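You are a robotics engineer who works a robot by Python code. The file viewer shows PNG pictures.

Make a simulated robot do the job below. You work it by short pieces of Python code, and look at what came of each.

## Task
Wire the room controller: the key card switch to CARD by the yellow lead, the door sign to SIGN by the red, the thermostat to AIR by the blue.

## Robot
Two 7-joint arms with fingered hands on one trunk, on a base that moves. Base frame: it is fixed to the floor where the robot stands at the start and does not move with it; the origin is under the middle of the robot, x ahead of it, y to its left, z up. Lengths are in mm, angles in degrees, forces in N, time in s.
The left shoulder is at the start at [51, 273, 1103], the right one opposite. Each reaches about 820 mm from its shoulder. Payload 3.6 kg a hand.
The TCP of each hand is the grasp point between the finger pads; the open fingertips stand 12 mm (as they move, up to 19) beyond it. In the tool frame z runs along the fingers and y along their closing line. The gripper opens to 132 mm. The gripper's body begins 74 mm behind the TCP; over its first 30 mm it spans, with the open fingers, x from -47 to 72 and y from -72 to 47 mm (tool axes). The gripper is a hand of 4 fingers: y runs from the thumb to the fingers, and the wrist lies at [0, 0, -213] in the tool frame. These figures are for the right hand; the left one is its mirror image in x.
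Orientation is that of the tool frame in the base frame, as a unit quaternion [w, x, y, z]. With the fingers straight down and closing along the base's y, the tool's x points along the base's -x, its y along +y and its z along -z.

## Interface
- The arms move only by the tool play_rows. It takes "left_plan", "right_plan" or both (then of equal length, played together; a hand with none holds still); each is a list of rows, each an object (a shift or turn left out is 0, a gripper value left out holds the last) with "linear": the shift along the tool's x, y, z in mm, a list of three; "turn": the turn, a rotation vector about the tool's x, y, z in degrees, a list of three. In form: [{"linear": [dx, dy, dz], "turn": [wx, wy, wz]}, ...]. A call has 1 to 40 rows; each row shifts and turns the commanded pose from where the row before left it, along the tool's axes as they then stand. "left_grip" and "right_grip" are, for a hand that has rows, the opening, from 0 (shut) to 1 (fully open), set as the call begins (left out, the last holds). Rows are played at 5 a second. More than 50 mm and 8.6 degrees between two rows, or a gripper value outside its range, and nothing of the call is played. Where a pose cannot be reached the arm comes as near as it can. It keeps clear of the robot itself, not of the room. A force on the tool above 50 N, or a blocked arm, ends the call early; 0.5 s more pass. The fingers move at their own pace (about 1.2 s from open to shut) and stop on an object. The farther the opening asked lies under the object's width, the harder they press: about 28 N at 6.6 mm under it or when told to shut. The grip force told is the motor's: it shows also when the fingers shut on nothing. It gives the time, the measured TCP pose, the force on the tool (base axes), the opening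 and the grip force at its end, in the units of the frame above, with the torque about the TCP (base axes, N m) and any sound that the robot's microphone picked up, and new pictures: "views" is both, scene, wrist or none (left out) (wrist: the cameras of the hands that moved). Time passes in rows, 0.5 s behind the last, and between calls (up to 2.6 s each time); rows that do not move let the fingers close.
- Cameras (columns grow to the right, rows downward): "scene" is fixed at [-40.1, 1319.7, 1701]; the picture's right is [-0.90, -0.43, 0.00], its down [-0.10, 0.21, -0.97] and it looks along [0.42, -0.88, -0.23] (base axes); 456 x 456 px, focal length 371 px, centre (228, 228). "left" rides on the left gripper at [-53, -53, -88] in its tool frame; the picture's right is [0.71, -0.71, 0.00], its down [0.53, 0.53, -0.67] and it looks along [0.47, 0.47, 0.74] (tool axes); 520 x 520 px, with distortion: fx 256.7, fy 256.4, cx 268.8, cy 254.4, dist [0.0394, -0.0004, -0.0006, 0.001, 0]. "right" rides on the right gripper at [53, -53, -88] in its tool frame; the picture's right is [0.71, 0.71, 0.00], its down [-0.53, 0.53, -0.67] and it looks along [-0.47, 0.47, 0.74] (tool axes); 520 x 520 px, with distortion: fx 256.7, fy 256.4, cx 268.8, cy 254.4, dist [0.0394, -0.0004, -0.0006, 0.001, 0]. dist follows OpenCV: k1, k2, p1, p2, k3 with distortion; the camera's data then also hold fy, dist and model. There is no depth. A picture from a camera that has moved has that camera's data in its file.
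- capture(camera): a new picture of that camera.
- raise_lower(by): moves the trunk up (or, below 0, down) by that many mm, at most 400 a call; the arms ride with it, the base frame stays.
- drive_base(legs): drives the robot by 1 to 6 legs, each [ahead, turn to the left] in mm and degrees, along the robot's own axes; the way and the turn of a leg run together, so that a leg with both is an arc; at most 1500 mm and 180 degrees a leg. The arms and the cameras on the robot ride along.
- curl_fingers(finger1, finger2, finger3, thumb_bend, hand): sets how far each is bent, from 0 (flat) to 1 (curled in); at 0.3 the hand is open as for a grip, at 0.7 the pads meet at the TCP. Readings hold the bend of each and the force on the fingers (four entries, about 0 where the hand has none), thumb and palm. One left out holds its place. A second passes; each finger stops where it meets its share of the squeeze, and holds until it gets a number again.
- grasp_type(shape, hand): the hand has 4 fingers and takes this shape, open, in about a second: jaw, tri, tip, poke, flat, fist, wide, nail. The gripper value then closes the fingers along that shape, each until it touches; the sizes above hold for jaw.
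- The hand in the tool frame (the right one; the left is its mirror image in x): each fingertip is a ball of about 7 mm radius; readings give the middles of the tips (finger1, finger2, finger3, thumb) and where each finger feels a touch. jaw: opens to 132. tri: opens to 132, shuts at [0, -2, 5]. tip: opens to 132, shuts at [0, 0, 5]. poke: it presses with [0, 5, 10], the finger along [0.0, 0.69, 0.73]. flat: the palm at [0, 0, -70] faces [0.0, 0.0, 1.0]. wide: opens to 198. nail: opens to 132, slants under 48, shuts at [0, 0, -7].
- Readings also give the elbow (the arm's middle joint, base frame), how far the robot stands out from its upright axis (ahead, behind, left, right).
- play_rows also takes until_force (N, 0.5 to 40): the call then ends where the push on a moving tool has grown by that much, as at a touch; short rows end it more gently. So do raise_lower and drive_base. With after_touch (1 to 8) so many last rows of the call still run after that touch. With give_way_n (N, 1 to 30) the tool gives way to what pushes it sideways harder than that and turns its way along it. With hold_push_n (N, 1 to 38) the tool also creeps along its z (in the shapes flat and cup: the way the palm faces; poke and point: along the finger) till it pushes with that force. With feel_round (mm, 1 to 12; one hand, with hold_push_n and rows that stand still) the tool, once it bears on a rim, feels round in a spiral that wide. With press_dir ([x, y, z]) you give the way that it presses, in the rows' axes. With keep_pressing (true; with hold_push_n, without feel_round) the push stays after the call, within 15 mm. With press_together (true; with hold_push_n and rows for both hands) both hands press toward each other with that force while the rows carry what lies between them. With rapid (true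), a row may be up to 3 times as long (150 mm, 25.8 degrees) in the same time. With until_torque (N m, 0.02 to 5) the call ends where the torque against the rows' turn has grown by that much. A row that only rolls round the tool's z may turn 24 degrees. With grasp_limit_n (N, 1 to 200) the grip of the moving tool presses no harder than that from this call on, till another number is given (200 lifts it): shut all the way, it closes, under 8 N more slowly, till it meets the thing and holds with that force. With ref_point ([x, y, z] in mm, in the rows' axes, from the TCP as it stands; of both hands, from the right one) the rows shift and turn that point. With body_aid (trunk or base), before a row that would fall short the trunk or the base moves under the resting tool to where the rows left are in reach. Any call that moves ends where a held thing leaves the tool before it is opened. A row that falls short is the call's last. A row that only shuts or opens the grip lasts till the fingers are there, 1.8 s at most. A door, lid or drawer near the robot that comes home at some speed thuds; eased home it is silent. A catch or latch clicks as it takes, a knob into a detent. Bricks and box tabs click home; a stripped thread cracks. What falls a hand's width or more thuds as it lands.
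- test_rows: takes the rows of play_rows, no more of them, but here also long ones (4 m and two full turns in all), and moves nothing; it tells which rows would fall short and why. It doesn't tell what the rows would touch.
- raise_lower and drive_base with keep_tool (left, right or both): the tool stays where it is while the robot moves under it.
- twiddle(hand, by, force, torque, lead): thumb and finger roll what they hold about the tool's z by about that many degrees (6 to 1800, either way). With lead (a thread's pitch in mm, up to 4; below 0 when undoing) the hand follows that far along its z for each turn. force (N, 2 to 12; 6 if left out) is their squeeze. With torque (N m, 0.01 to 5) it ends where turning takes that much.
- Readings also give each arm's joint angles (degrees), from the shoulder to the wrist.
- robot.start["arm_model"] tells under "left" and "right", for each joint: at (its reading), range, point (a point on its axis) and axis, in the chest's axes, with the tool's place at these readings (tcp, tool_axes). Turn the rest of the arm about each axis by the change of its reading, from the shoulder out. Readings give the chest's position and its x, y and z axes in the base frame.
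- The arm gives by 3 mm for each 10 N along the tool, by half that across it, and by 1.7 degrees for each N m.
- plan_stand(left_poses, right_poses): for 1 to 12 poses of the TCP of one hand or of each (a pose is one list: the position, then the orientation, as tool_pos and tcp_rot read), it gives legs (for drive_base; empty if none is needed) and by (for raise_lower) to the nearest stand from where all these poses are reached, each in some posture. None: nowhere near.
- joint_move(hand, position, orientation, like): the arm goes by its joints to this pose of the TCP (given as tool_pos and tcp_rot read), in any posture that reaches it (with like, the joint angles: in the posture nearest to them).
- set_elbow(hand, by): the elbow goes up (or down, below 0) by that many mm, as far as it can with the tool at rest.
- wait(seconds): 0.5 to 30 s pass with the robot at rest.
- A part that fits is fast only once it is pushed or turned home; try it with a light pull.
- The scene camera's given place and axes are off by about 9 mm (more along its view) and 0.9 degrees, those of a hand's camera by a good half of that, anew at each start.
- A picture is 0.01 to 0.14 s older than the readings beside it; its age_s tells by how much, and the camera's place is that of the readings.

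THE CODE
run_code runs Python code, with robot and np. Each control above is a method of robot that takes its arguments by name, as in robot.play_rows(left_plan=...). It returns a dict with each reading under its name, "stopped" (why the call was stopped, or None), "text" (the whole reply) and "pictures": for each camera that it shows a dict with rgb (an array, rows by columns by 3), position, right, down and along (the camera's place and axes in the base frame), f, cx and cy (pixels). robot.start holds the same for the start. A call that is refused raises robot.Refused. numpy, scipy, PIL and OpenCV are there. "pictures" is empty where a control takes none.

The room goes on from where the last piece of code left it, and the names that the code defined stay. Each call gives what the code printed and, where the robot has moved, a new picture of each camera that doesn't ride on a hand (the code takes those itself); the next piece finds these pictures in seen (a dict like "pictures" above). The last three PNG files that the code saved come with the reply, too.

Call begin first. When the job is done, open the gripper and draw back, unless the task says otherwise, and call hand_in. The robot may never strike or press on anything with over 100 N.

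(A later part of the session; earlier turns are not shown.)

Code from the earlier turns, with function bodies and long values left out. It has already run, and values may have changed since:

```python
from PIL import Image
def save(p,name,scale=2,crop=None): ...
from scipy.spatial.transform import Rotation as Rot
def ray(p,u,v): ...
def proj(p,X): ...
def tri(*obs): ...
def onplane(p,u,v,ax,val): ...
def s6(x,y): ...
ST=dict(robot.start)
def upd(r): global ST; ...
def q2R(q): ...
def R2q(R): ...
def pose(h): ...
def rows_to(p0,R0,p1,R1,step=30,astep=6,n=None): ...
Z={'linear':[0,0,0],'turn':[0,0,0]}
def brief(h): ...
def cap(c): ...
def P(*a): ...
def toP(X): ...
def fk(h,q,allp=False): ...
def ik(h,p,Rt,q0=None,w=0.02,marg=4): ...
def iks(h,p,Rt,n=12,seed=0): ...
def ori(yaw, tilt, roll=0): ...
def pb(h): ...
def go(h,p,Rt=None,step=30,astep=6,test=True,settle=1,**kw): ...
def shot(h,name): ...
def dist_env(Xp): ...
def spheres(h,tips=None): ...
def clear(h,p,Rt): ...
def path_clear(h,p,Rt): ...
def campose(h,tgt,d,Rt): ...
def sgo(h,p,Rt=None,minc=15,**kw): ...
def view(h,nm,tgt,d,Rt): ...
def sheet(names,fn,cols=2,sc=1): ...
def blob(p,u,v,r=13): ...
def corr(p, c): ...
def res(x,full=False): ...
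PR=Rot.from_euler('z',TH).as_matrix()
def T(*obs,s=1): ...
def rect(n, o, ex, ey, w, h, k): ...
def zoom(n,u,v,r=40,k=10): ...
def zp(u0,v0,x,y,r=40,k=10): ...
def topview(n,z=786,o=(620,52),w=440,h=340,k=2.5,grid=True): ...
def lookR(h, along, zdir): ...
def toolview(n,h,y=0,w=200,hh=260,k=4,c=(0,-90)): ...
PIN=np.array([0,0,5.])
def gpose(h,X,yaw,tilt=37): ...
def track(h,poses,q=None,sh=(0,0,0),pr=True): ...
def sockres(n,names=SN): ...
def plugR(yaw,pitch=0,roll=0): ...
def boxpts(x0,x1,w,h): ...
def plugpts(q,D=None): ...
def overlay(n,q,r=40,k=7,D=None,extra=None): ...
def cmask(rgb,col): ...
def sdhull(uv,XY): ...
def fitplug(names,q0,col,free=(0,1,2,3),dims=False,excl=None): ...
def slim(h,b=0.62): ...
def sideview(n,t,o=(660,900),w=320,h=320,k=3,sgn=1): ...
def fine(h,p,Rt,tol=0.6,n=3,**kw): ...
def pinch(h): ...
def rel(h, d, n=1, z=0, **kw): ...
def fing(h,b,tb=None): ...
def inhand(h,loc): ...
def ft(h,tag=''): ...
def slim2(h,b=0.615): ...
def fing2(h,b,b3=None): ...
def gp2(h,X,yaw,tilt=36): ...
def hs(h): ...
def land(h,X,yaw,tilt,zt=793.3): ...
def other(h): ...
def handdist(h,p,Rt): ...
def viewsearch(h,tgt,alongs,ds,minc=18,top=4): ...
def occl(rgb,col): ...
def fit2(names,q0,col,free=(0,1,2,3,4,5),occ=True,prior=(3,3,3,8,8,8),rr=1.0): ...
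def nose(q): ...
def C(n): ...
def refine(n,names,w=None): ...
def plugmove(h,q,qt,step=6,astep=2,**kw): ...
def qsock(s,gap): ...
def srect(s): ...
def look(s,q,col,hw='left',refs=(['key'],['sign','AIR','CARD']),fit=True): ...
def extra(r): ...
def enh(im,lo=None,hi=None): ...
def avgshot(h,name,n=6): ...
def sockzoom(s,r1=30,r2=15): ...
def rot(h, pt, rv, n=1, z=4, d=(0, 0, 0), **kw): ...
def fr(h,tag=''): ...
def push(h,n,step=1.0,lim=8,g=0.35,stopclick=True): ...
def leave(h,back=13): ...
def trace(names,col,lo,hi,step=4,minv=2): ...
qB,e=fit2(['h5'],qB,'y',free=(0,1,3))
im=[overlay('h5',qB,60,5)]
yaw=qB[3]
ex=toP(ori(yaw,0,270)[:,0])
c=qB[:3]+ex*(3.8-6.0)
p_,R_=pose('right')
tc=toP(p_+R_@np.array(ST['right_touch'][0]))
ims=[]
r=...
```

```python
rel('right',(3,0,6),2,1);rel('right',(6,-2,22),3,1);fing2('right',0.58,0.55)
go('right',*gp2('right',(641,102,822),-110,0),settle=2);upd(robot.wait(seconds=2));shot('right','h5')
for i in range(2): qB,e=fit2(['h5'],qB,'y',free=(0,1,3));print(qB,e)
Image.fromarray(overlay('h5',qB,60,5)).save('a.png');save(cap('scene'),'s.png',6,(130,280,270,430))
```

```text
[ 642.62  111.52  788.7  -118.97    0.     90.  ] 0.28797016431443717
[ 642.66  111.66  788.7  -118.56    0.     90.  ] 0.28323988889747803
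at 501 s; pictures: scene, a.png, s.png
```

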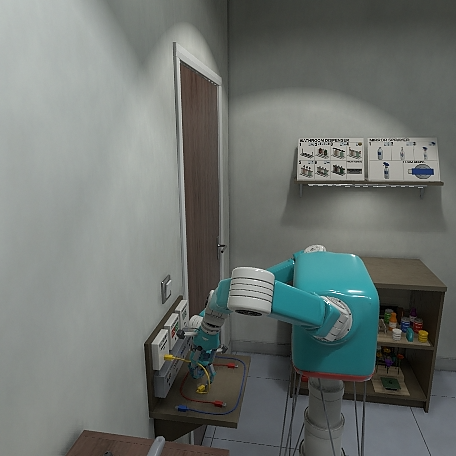

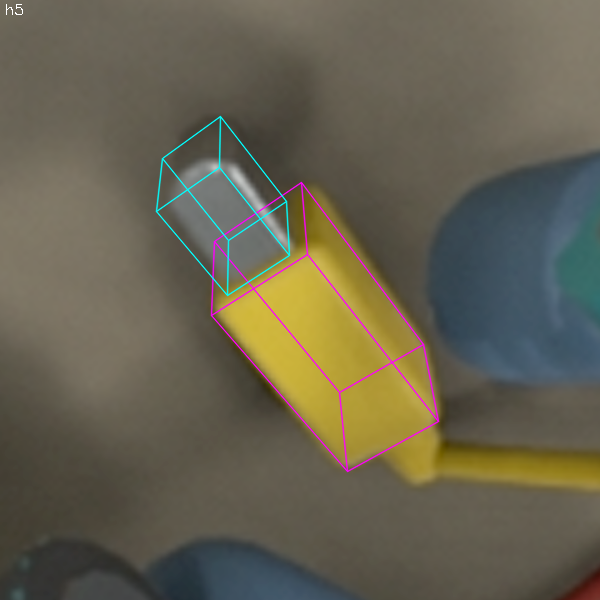

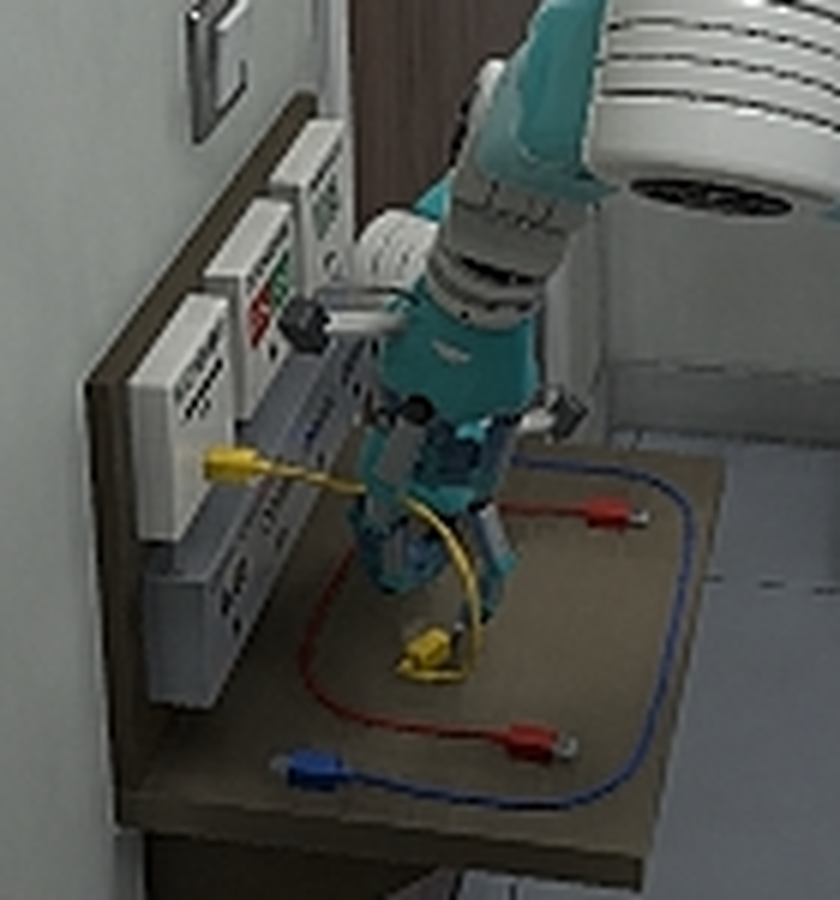

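```python
fing2('right',0.57,0.8);upd(robot.wait(seconds=0.5));hs('right')
yaw=qB[3];ex=toP(ori(yaw,0,270)[:,0]);t3=ST['right_fingertips'][2]
c=qB[:3]+0.7*ex-ex*(t3[0]+2.5)
fine('right',*gp2('right',(c[0],c[1],806),yaw,0),tol=0.5,n=4);shot('right','h1')
r=rel('right',(0,0,-16),16,1,until_force=1.5);hs('right');print(ST.get('right_touch'));shot('right','h3')
Image.fromarray(np.hstack([overlay(n,qB,60,5) for n in ['h1','h3']])).save('a.png')
```

```text
right P [640.59 102.15 827.6 ] F [0.1 0.7 0.2] tips [29.9, 0.2, 5.7] [4.4, -0.1, -5.5] ff [0.0, 0.0, 0.0, 0.0, 0.0, 0.1] bend [0.56, 0.88, 0.79, 1.0] gf 0.0 None
right P [647.35 108.94 796.1 ] F [-0.42  0.33 -0.4 ] tips [29.9, 0.2, 5.7] [5.8, -0.6, -5.8] ff [0.1, 0.0, 0.0, 0.0, 0.0, 0.0] bend [0.56, 0.87, 0.79, 1.0] gf 0.1 stopped in row 17 (right hand): the force on the tool changed by as much as was asked; the commanded pose now lies on the row's line, as far along as the tool got
[[2.9, -0.1, 12.3], None, [-30.3, 0.4, 12.5], None]
at 510 s; pictures: scene, a.png
```

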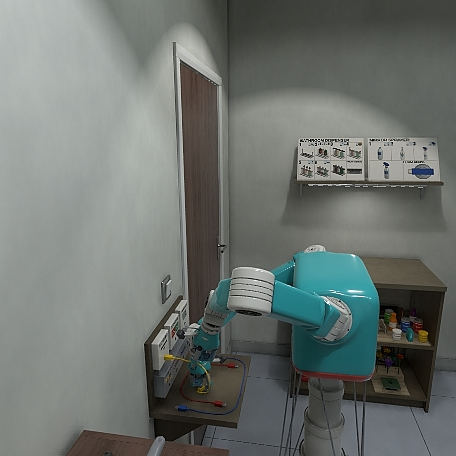

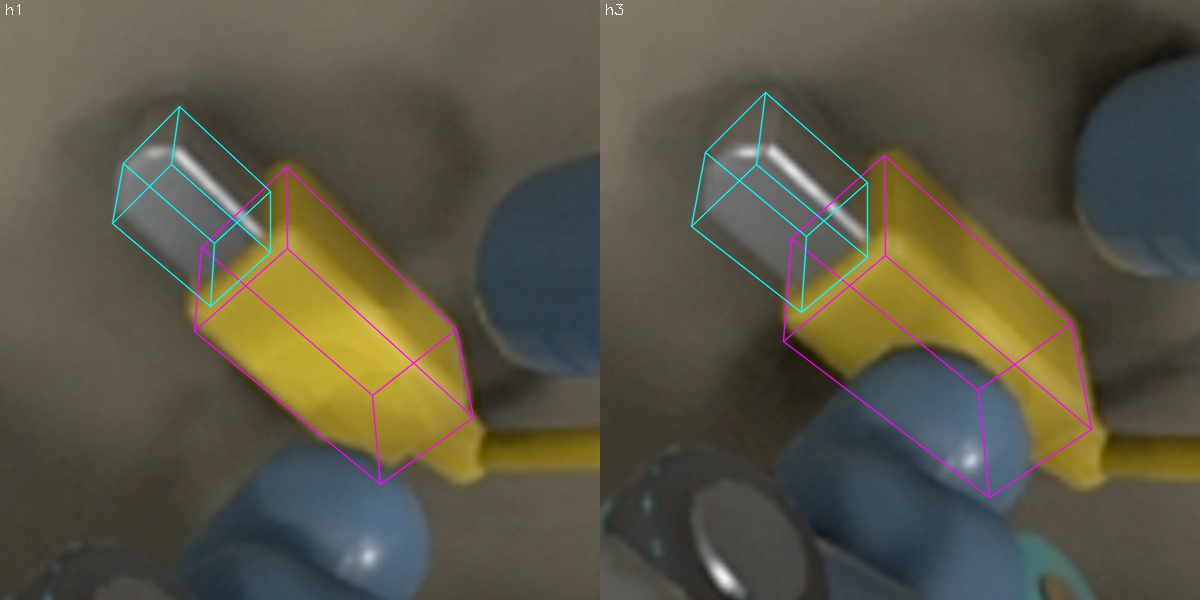

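```python
rel('right',(0,0,1.5),1,1);rel('right',ex*1.8,1,1)
upd(robot.curl_fingers(finger1=0.615,hand='right'));hs('right')
ims=[]
r=upd(robot.play_rows(right_plan=[Z]*5,hold_push_n=2.5));hs('right');print(r.get('right_touch'));shot('right','h1');ims.append(enh(zoom('h1',265,240,66,3)))
for k in range(3):
    r=upd(robot.play_rows(right_plan=[{'linear':[-0.7,0,0],'turn':[0,0,0]}]*8,hold_push_n=2.5));hs('right');print(r.get('right_touch'));shot('right','h1');ims.append(enh(zoom('h1',265,240,66,3)))
Image.fromarray(np.hstack(ims)).save('a.png')
```

```text
right P [646.97 109.78 797.4 ] F [ 0.62  0.34 -0.3 ] tips [21.8, -0.1, 5.3] [4.9, 0.4, -5.8] ff [0.0, 0.0, 0.0, 0.0, 0.0, 0.0] bend [0.61, 0.87, 0.79, 1.0] gf 0.0 None
right P [647.87 109.31 795.9 ] F [ 1.56 -0.35  1.5 ] tips [21.8, -0.1, 5.3] [5.9, 0.3, -6.9] ff [0.1, 0.1, 0.1, 0.0, 0.0, 0.0] bend [0.61, 0.87, 0.79, 1.0] gf 0.0 None
None
right P [650.82 107.62 795.  ] F [-1.53  1.17  2.7 ] tips [22.1, -0.3, 6.1] [5.9, 0.3, -6.9] ff [0.5, 0.1, 0.0, 0.1, 0.1, 0.1] bend [0.61, 0.88, 0.8, 1.0] gf 0.4 None
[[15.4, -0.6, 6.5], None, None, None]
right P [657.17 104.74 794.3 ] F [0.15 0.89 2.5 ] tips [23.5, 0.1, 4.0] [5.9, 0.3, -6.9] ff [0.0, 0.1, 0.0, 0.0, 0.0, 0.1] bend [0.6, 0.87, 0.8, 1.0] gf 0.0 None
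None
right P [661.47 100.89 794.9 ] F [-0.68  0.51  2.3 ] tips [22.8, 0.5, 5.8] [5.9, 0.3, -6.9] ff [0.5, 0.1, 0.1, 0.1, 0.1, 0.0] bend [0.6, 0.87, 0.8, 1.0] gf 0.4 None
[[15.9, 0.3, 6.6], None, None, None]
at 520 s; pictures: scene, a.png
```

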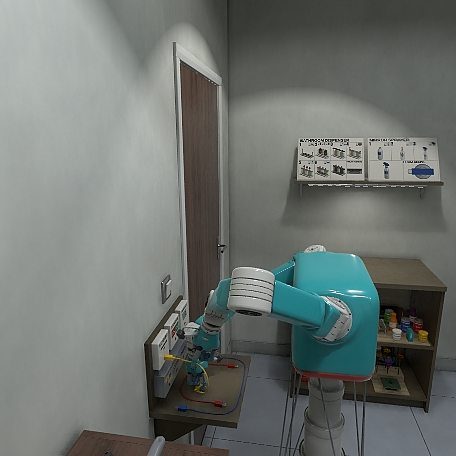

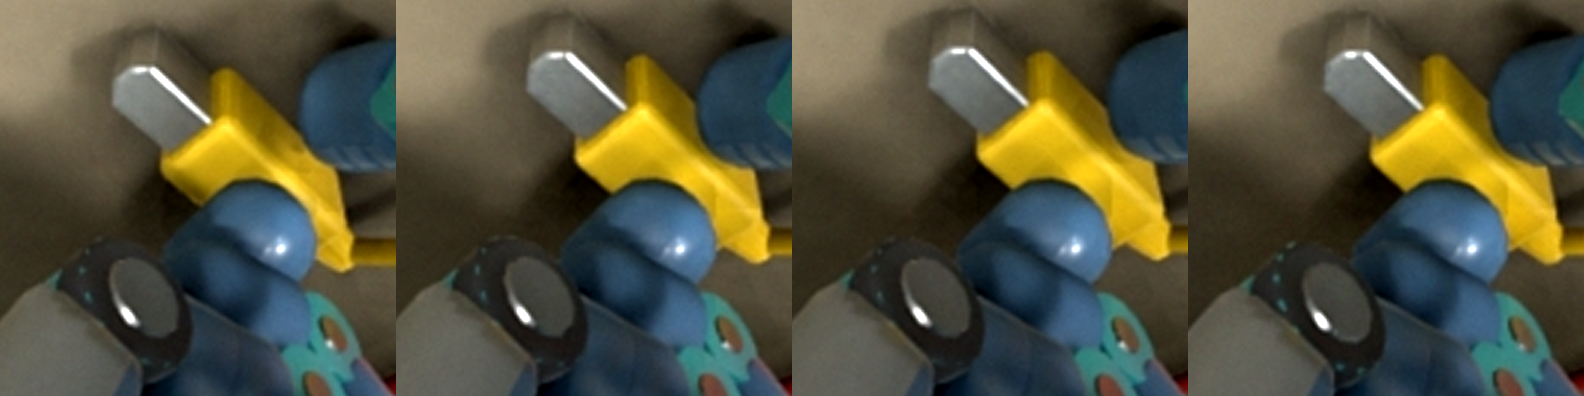

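```python
rel('right',(0,0,9.5),2,1)
fing2('right',0.6,0.76);hs('right')
rel('right',ex*6,2,1)
fing2('right',0.635,0.76);hs('right')
ims=[]
r=rel('right',(0,0,-6),8,1,until_force=1.0);hs('right')
r=upd(robot.play_rows(right_plan=[Z]*5,hold_push_n=2.0));hs('right');print(r.get('right_touch'));shot('right','h1');ims.append(enh(zoom('h1',265,240,66,3)))
for k in range(3):
    r=upd(robot.play_rows(right_plan=[{'linear':[-0.7,0,0],'turn':[0,0,0]}]*7,hold_push_n=2.0));hs('right');print(r.get('right_touch'));shot('right','h1');ims.append(enh(zoom('h1',265,240,66,3)))
Image.fromarray(np.hstack(ims)).save('a.png')
```

```text
right P [661.49 100.99 803.5 ] F [-0.49  0.46  0.8 ] tips [23.1, -0.2, 4.6] [2.4, 0.3, -1.8] ff [0.0, 0.0, 0.1, 0.0, 0.0, 0.0] bend [0.6, 0.87, 0.76, 1.0] gf 0.1 None
right P [657.06 105.08 804.4 ] F [ 0.31 -0.72  0.  ] tips [18.2, -0.6, 5.1] [2.4, 0.3, -1.8] ff [0.0, 0.0, 0.0, 0.1, 0.1, 0.0] bend [0.63, 0.87, 0.76, 1.0] gf 0.1 None
right P [657.99 105.44 801.8 ] F [-0.11  1.07  3.7 ] tips [18.2, -0.6, 5.1] [3.7, 0.4, -1.9] ff [0.0, 0.1, 3.2, 0.0, 0.0, 0.0] bend [0.63, 0.87, 0.76, 1.0] gf 1.2 stopped in row 7 (right hand): the force on the tool changed by as much as was asked; the commanded pose now lies on the row's line, as far along as the tool got
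right P [657.89 105.78 801.5 ] F [ 0.41 -0.02  1.  ] tips [18.2, -0.6, 5.1] [4.4, 0.1, -2.0] ff [0.1, 0.0, 0.2, 0.0, 0.1, 0.0] bend [0.63, 0.87, 0.77, 1.0] gf 0.2 None
None
right P [660.03 102.04 801.4 ] F [-0.55  0.26  4.  ] tips [18.2, -0.6, 5.1] [-1.6, 0.1, -1.2] ff [0.4, 0.0, 4.5, 0.0, 0.0, 0.0] bend [0.63, 0.87, 0.75, 1.0] gf 2.8 None
[None, None, [2.4, -2.3, 6.5], None]
right P [664.8  100.55 801.5 ] F [-2.03  0.17  5.1 ] tips [19.3, -0.2, 5.7] [2.4, 0.3, -3.0] ff [0.0, 0.0, 5.5, 0.0, 0.0, 0.0] bend [0.62, 0.87, 0.76, 1.0] gf 2.8 None
[None, None, [4.3, -1.9, 5.7], None]
right P [668.64  97.25 801.2 ] F [ 0.74 -0.32  0.6 ] tips [17.7, -0.1, 4.7] [2.4, 0.3, -3.0] ff [0.0, 0.1, 0.7, 0.0, 0.0, 0.0] bend [0.64, 0.87, 0.76, 1.0] gf 0.3 None
[None, None, [5.6, -1.3, 4.5], None]
at 533 s; pictures: scene, a.png
```

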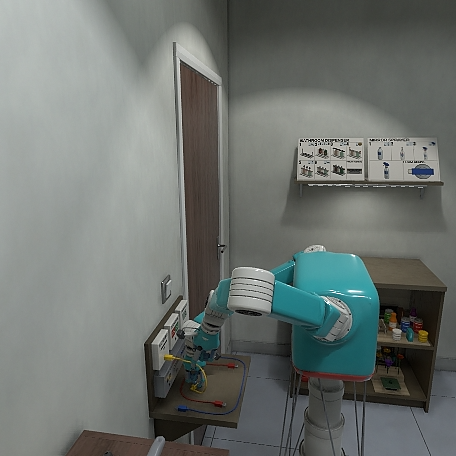

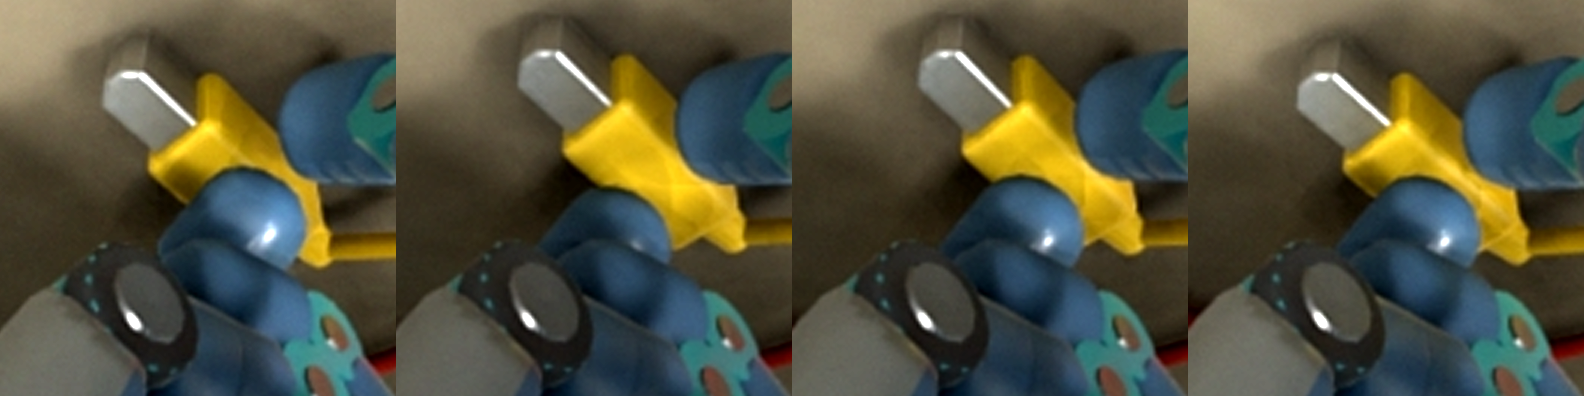

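```python
rel('right',(0,0,16),3,1);fing2('right',0.58,0.56);upd(robot.wait(seconds=1.5))
go('right',*gp2('right',(657,100,822),-115,0),settle=2);shot('right','h5')
qB[:2]=(661,103)
for i in range(3): qB,e=fit2(['h5'],qB,'y',free=(0,1,3));print(qB,e)
Image.fromarray(overlay('h5',qB,75,4)).save('a.png');save(cap('scene'),'s.png',6,(130,280,270,430))
```

```text
[ 667.69   99.    788.7  -118.31    0.     90.  ] 0.21877281686661781
[ 667.69   98.99  788.7  -118.23    0.     90.  ] 0.22157699713212178
[ 667.69   98.99  788.7  -118.23    0.     90.  ] 0.22157533814500424
at 537 s; pictures: scene, a.png, s.png
```

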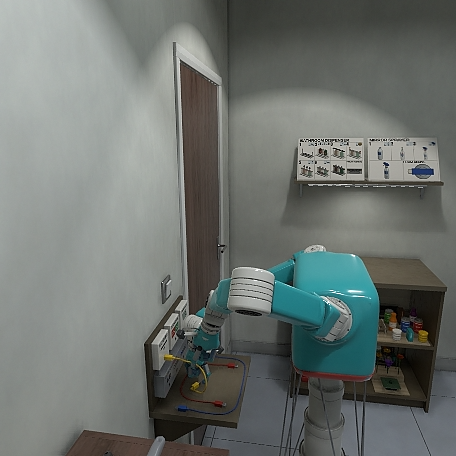

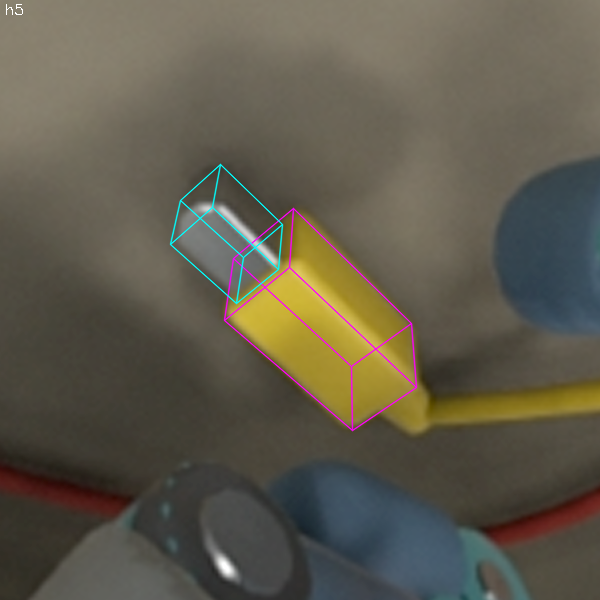

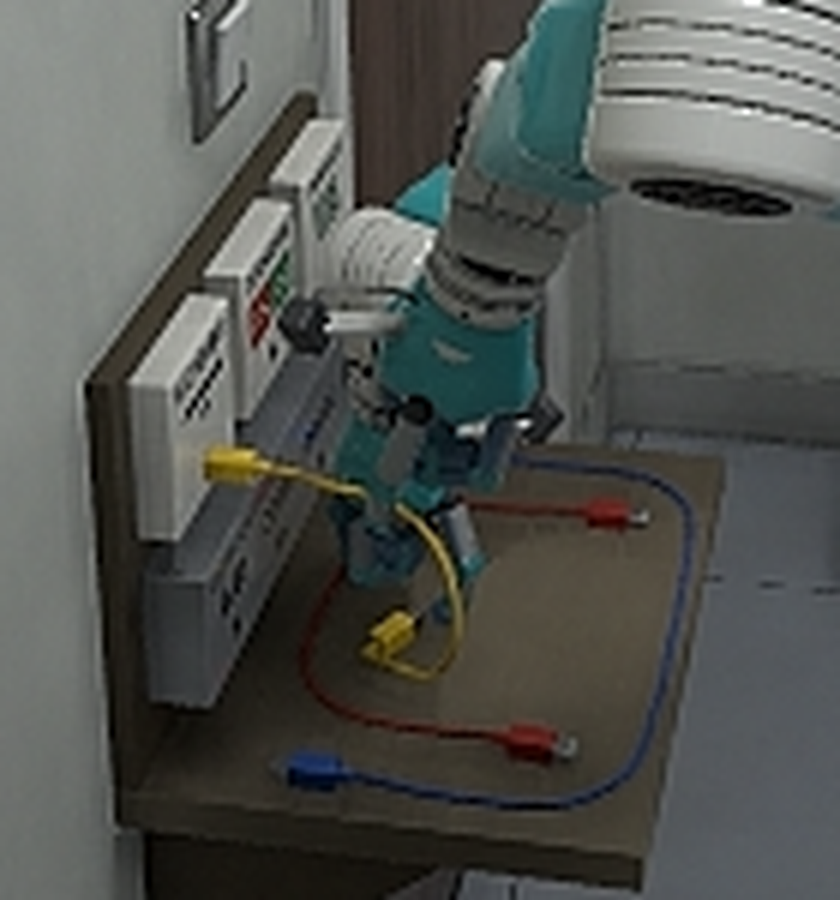

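```python
yaw=qB[3];d=plugR(yaw)[:,0];ex=toP(ori(yaw,0,270)[:,0]);c=qB[:3]+d*20.3+0.5*ex
fing2('right',0.635)
fine('right',*gp2('right',(c[0],c[1],806),yaw,0),tol=0.5,n=4);r=go('right',*gp2('right',(c[0],c[1],790),yaw,0),step=4,until_force=2,settle=2);hs('right');shot('right','h1')
fing2('right',0.675);fing2('right',0.8);hs('right');print(ST['right_touch'])
rel('right',(-4,-2,12),3,2);hs('right');shot('right','h3')
Image.fromarray(np.hstack([enh(zoom(n,275,265,90,3)) for n in ['h1','h3']])).save('a.png')
def gp3(h,X,yaw,lean,tilt=0):
    # lean>0: wrist toward tool +x
    Rt=ori(yaw,tilt,270);ax=P(plugR(yaw)[:,0]);Rt=Rot.from_rotvec(ax*np.radians(lean)).as_matrix()@Rt
    return P(X)-Rt@PIN,Rt
p,Rt=gp3('right',(610,50,800),-100,52);print(toP(Rt[:,2]),toP(Rt[:,0]),clear('right',p,Rt))
print(robot.test_rows(right_plan=rows_to(*pose('right'),p,Rt,10,4))['text'])
```

```text
right P [657.95  80.47 794.3 ] F [0.58 0.56 0.9 ] tips [18.1, 0.0, 5.1] [-18.3, -0.7, 5.8] ff [0.0, 0.1, 0.1, 0.0, 0.0, 0.0] bend [0.63, 0.87, 0.63, 1.0] gf 0.1 None
right P [658.07  80.53 794.4 ] F [0.31 1.06 0.7 ] tips [7.7, -0.2, 2.9] [-7.8, 0.0, 4.7] ff [9.4, 0.0, 9.4, 0.0, 0.0, 0.0] bend [0.7, 0.87, 0.7, 1.0] gf 9.0 None
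[[4.3, -0.7, 3.2], None, [-3.9, 0.3, 4.4], None]
right P [653.86  78.94 806.2 ] F [ 0.06  0.19 -0.3 ] tips [7.7, -0.2, 2.9] [-7.8, 0.0, 4.7] ff [9.3, 0.0, 9.4, 0.0, 0.0, 0.0] bend [0.7, 0.87, 0.7, 1.0] gf 9.2 None
[ 0.78 -0.14 -0.62] [-0.61  0.11 -0.79] [40.1  75.89 94.2  14.49  6.53 28.19 17.63 37.9  33.49 58.71 83.93 58.71]
every row is in reach
right fingertips at the last pose, as now bent (base frame): [[566.0, 216.0, 795.0], [552.0, 209.0, 817.0], [577.0, 218.0, 807.0], [536.0, 236.0, 827.0]]
at 546 s; pictures: scene, a.png
```

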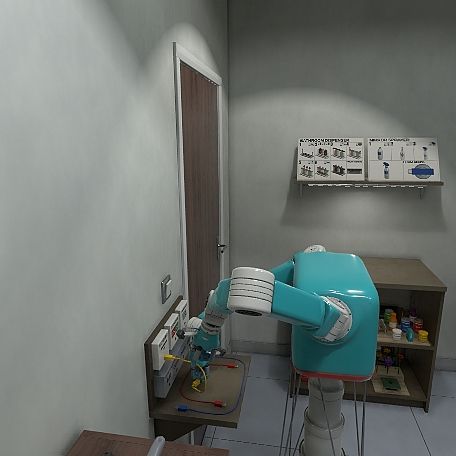

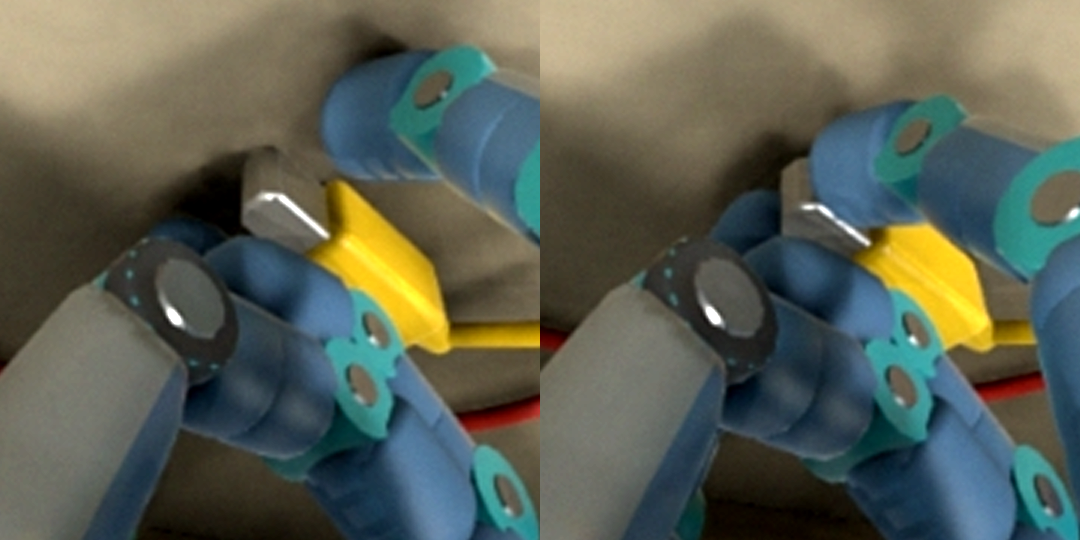

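```python
go('right',*gp2('right',(615,55,812),-105,0),step=10)
go('right',*gp3('right',(615,55,812),-105,55),step=10,astep=4,settle=2);hs('right');pb('right')
r=rel('right',(0,0,-20),14,1,until_force=1.2);hs('right');print(inhand('right',PIN),r.get('right_touch'))
rel('right',(0,0,1),1,1);shot('right','h1')
upd(robot.curl_fingers(finger3=0.62,hand='right'));hs('right');shot('right','h3')
d=plugR(-105)[:,0]
rel('right',d*20+[0,0,2],8,2);hs('right');shot('right','h4')
Image.fromarray(np.hstack([enh(zoom(n,275,265,90,3)) for n in ['h1','h3','h4']])).save('a.png');save(cap('scene'),'s.png',6,(130,280,270,430))
```

```text
right P [612.06  55.03 816.3 ] F [-0.43 -0.4  -0.3 ] tips [7.7, -0.2, 2.9] [-7.8, -0.8, 3.0] ff [9.5, 0.0, 9.4, 0.0, 0.1, 0.0] bend [0.7, 0.87, 0.7, 1.0] gf 9.8 None
right P [612.06  55.03 816.3 ] z [0.79, -0.22, -0.57] x [-0.55, 0.15, -0.82] F [-0.43 -0.4  -0.3 ] w 33.4 J [67, 2, -101, 88, 17, -101, 36] elb [ 494. -158. 1055.] None
right P [612.29  54.02 800.7 ] F [ 0.11 -0.34  0.1 ] tips [7.5, 0.1, 3.7] [-8.9, 0.0, 4.5] ff [10.7, 0.0, 9.6, 0.0, 0.1, 0.1] bend [0.71, 0.87, 0.7, 1.0] gf 9.7 stopped in row 12 (right hand): the force on the tool changed by as much as was asked; the commanded pose now lies on the row's line, as far along as the tool got
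[616.26  52.97 797.85] [[3.3, 0.2, 2.2], None, [-5.0, -0.3, 3.1], None]
right P [611.69  55.55 802.6 ] F [-0.16  0.88 -0.1 ] tips [8.5, 0.0, 2.7] [-21.4, 0.3, 2.7] ff [0.0, 0.0, 0.0, 0.1, 0.0, 0.0] bend [0.7, 0.87, 0.62, 1.0] gf 0.1 None
right P [606.85  35.61 802.5 ] F [0.67 0.53 0.1 ] tips [8.5, 0.0, 2.7] [-20.3, -0.1, 6.0] ff [0.0, 0.0, 0.0, 0.0, 0.0, 0.1] bend [0.7, 0.87, 0.62, 1.0] gf 0.1 None
at 559 s; pictures: scene, a.png, s.png
```

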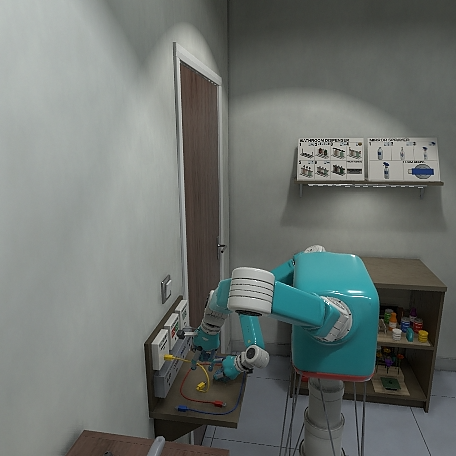

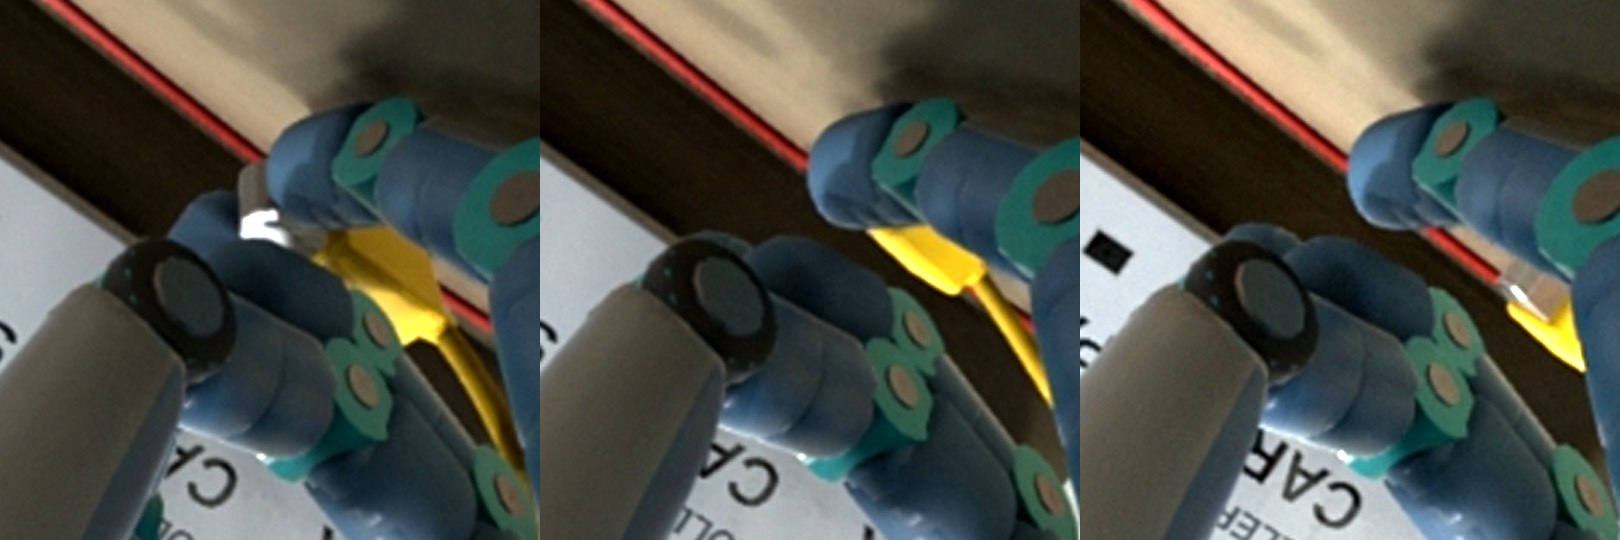

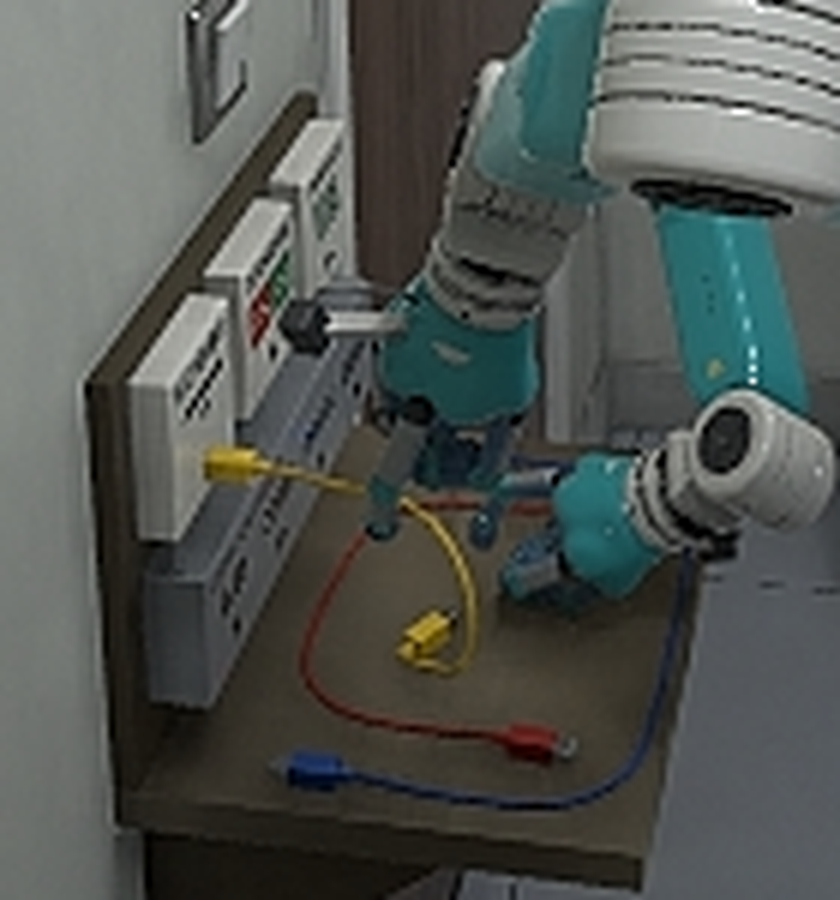

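```python
rel('right',(0,0,30),3,1);fing2('right',0.55)
go('right',*gp2('right',(615,60,840),-110,0),step=12,settle=2);shot('right','h5')
go('right',*gp2('right',(630,85,828),-115,0),step=12,settle=2);shot('right','h6')
Image.fromarray(np.hstack([enh(zoom(n,275,265,120,3)) for n in ['h5','h6']])).save('a.png')
```

```text
at 565 s; pictures: scene, a.png
```

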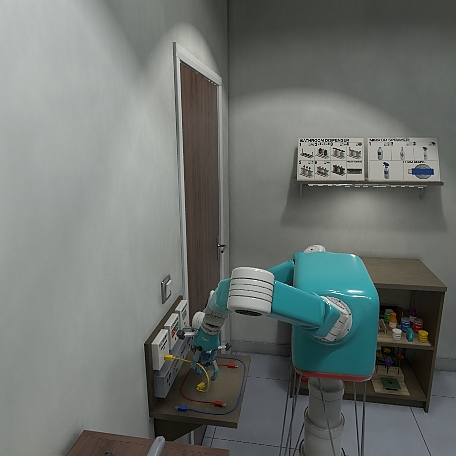

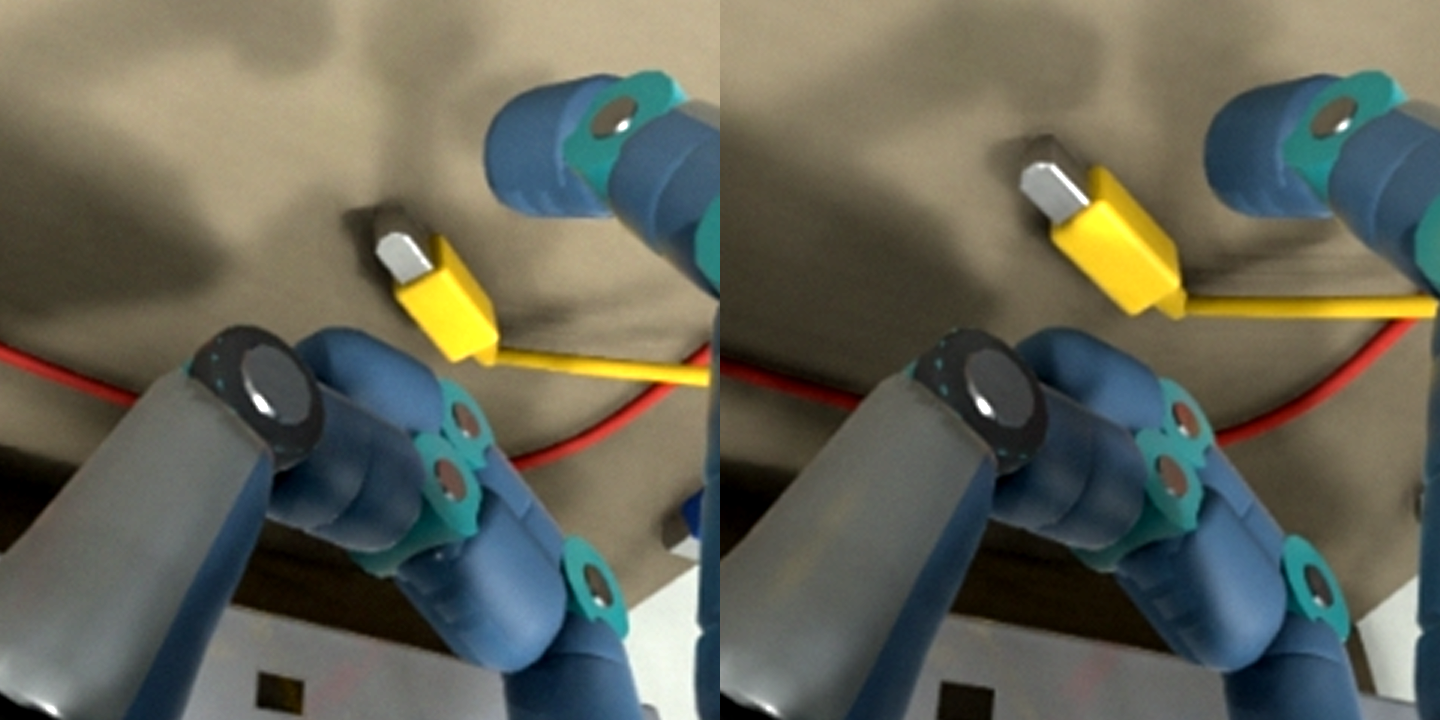

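```python
qB[:2]=(640,95)
for i in range(3): qB,e=fit2(['h5','h6'],qB,'y',free=(0,1,3));print(qB,e)
def gp4(X,Rp,tilt):
    # tool pose for a plug frame Rp (panel frame; x nose, z the side the hand comes from), pinch at X
    Rt=PR@Rp@PR.T@ori(0,tilt,270);return P(X)-Rt@PIN,Rt
p,Rt=gp4((615,50,815),plugR(-80,41,90),-35);print(toP(Rt[:,2]),toP(Rt[:,0]),clear('right',p,Rt),ik('right',p,Rt))
yaw=qB[3];d=plugR(yaw)[:,0];ex=toP(ori(yaw,0,270)[:,0]);c=qB[:3]+d*20.3+0.3*ex
fing2('right',0.63)
go('right',*gp2('right',(c[0],c[1],822),yaw,-35),step=10,astep=4);pb('right')
fine('right',*gp2('right',(c[0],c[1],806),yaw,-35),tol=0.5,n=4);r=go('right',*gp2('right',(c[0],c[1],789.7),yaw,-35),step=4,until_force=2,settle=2);hs('right');shot('right','h1');shot('left','h2')
Image.fromarray(np.hstack([overlay('h1',qB,90,3),overlay('h2',qB,45,6)])).save('a.png')
```

```text
[ 646.22   96.42  788.7  -117.1     0.     90.  ] 0.21965101751547506
[ 646.23   96.41  788.7  -117.03    0.     90.  ] 0.22344963648798244
[ 646.23   96.41  788.7  -117.03    0.     90.  ] 0.22345722222630496
[ 0.73  0.57 -0.38] [ 0.11 -0.65 -0.75] [27.57 51.39 54.53 36.04  2.08 39.46 49.79 30.46 28.02 34.97 76.32 69.36] (array([  70.52,   24.72, -119.64,  104.24,  -29.25,  -63.98,   -0.59]), np.float64(0.023240188550484982))
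right P [637.17  75.24 825.5 ] z [0.26, 0.51, -0.82] x [-0.89, 0.46, 0.0] F [ 0.11 -0.34 -0.6 ] w 37.5 J [50, 24, -64, 94, 48, -56, 9] elb [ 463. -297. 1019.] None
right P [635.14  75.41 794.8 ] F [-0.18 -0.26  0.4 ] tips [19.2, -0.4, 5.3] [-17.9, -0.3, 5.2] ff [0.1, 0.1, 0.1, 0.0, 0.0, 0.0] bend [0.63, 0.87, 0.63, 1.0] gf 0.0 None
at 574 s; pictures: scene, a.png
```

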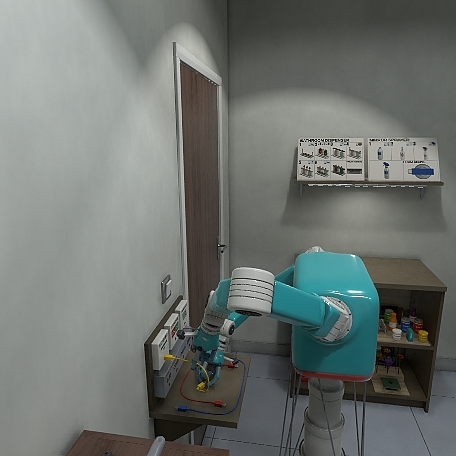

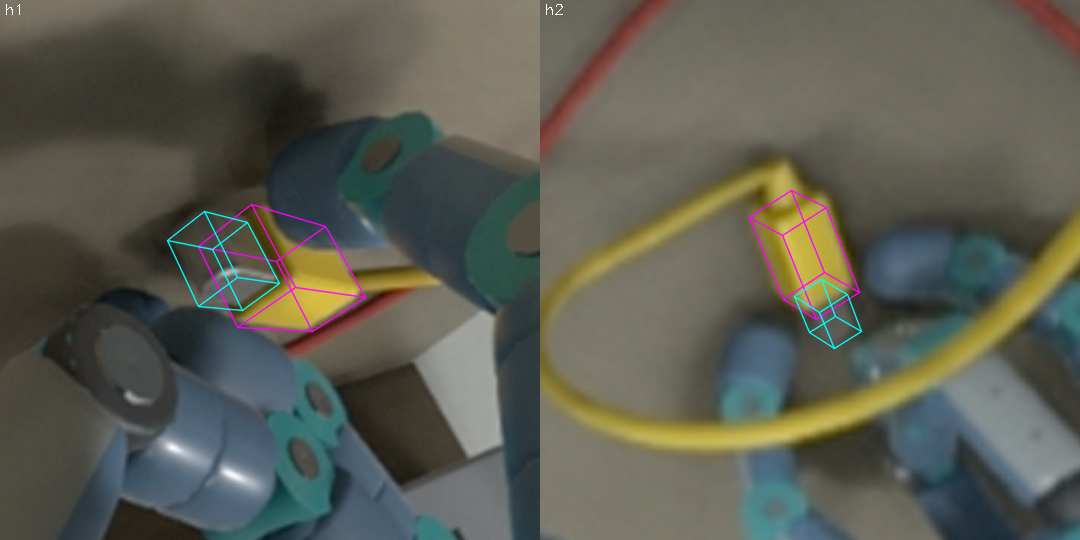

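```python
for i in range(2): qB,e=fit2(['h1','h2'],qB+(np.r_[-4*d,0,0,0] if i==0 else 0),'y',free=(0,1,3));print(qB,e)
yaw=qB[3];d=plugR(yaw)[:,0];c=qB[:3]+d*20.0
go('right',*gp2('right',(c[0],c[1],790),yaw,-35),step=4,until_force=2,settle=2);hs('right');shot('right','h1');shot('left','h2')
fing2('right',0.675);fing2('right',0.8);hs('right');print(ST['right_touch'])
rel('right',(-4,-2,12),3,2);hs('right');shot('right','h3');shot('left','h4')
Image.fromarray(np.vstack([np.hstack([overlay('h1',qB,90,3),overlay('h2',qB,45,6)]),np.hstack([overlay('h3',qB,90,3),overlay('h4',qB,45,6)])])).save('a.png')
```

```text
[ 645.44   95.33  788.7  -120.58    0.     90.  ] 0.21727860862517662
[ 645.39   95.32  788.7  -120.47    0.     90.  ] 0.21362501618188964
right P [635.91  74.46 794.  ] F [-0.2   0.37 -0.1 ] tips [19.2, -0.4, 5.3] [-17.9, -0.3, 5.2] ff [0.0, 0.1, 0.0, 0.0, 0.0, 0.1] bend [0.63, 0.87, 0.63, 1.0] gf 0.0 None
right P [635.85  74.27 793.9 ] F [ 0.22  0.04 -0.1 ] tips [7.8, 0.0, 2.5] [-8.3, 0.2, 2.9] ff [9.6, 0.1, 9.7, 0.1, 0.1, 0.0] bend [0.7, 0.87, 0.7, 1.0] gf 10.1 None
[[3.4, 0.1, 3.0], None, [-4.5, 0.9, 3.9], None]
right P [630.58  72.98 806.  ] F [-0.85 -0.07 -0.1 ] tips [7.8, 0.0, 2.5] [-8.3, 0.2, 2.9] ff [9.6, 0.0, 9.7, 0.1, 0.0, 0.0] bend [0.7, 0.87, 0.7, 1.0] gf 9.8 None
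at 577 s; pictures: scene, a.png
```

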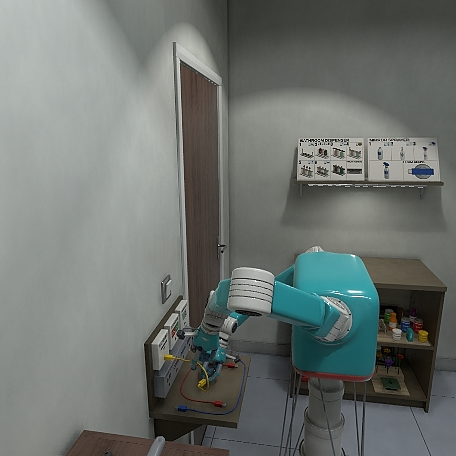

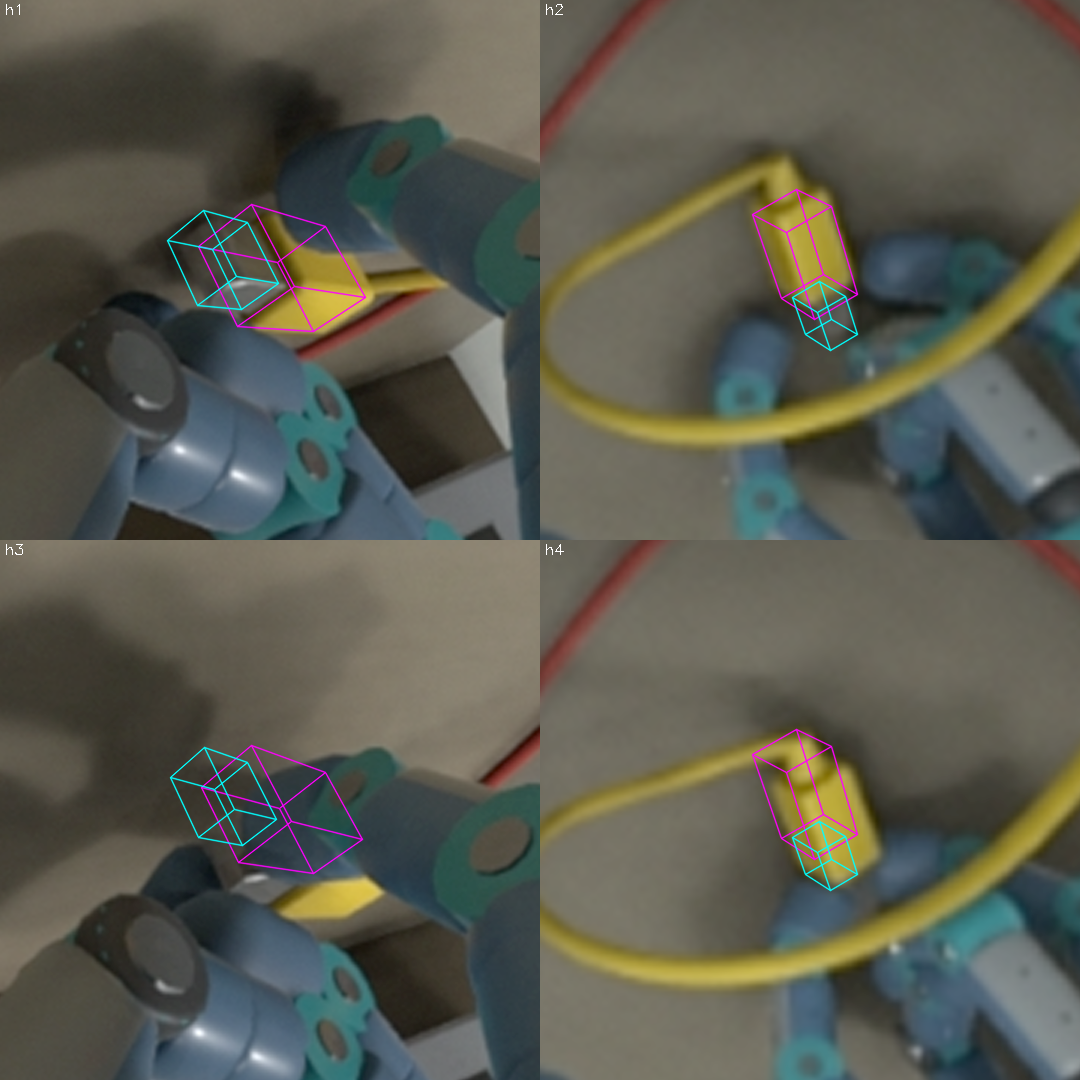

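```python
go('right',*gp4((622,62,826),plugR(-100,20,0),-35),step=8,astep=4)
go('right',*gp4((622,62,830),plugR(-85,41,45),-35),step=8,astep=4);pb('right')
go('right',*gp4((622,62,828),plugR(-85,41,90),-35),step=8,astep=4,settle=2);pb('right');hs('right');shot('right','h1');shot('left','h2')
r=rel('right',(0,0,-17),14,1,until_force=0.9);hs('right');print(inhand('right',PIN));shot('right','h3');shot('left','h4')
c=inhand('right',PIN);u=proj(C('h4'),P(c+[0,20,-15]))[0]
Image.fromarray(np.vstack([np.hstack([enh(zoom(a,275,265,90,3)),enh(zoom(b,*u,45,6))]) for a,b in[('h1','h2'),('h3','h4')]])).save('a.png');save(cap('scene'),'s.png',6,(130,280,270,430))
```

```text
right P [618.62  61.14 832.8 ] z [0.57, 0.09, -0.82] x [-0.67, -0.53, -0.53] F [ 0.82 -0.03 -0.6 ] w 32.6 J [71, 18, -92, 101, 30, -78, -15] elb [ 518. -235. 1096.] None
right P [616.64  57.55 829.8 ] z [0.78, 0.51, -0.37] x [0.06, -0.65, -0.76] F [-0.04  0.22 -0.5 ] w 32.8 J [66, 25, -111, 105, -25, -66, -9] elb [ 501. -281. 1074.] None
right P [616.64  57.55 829.8 ] F [-0.04  0.22 -0.5 ] tips [7.8, 0.4, 2.0] [-8.3, 0.2, 2.9] ff [9.6, 0.0, 10.0, 0.0, 0.0, 0.0] bend [0.71, 0.87, 0.7, 1.0] gf 10.0 None
right P [617.14  57.82 814.8 ] F [0.03 0.82 0.1 ] tips [7.8, 0.4, 2.0] [-8.3, 0.2, 2.9] ff [9.5, 0.0, 10.0, 0.0, 0.1, 0.0] bend [0.71, 0.87, 0.7, 1.0] gf 9.9 None
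[621.03  60.37 812.96]
at 589 s; pictures: scene, a.png, s.png
```

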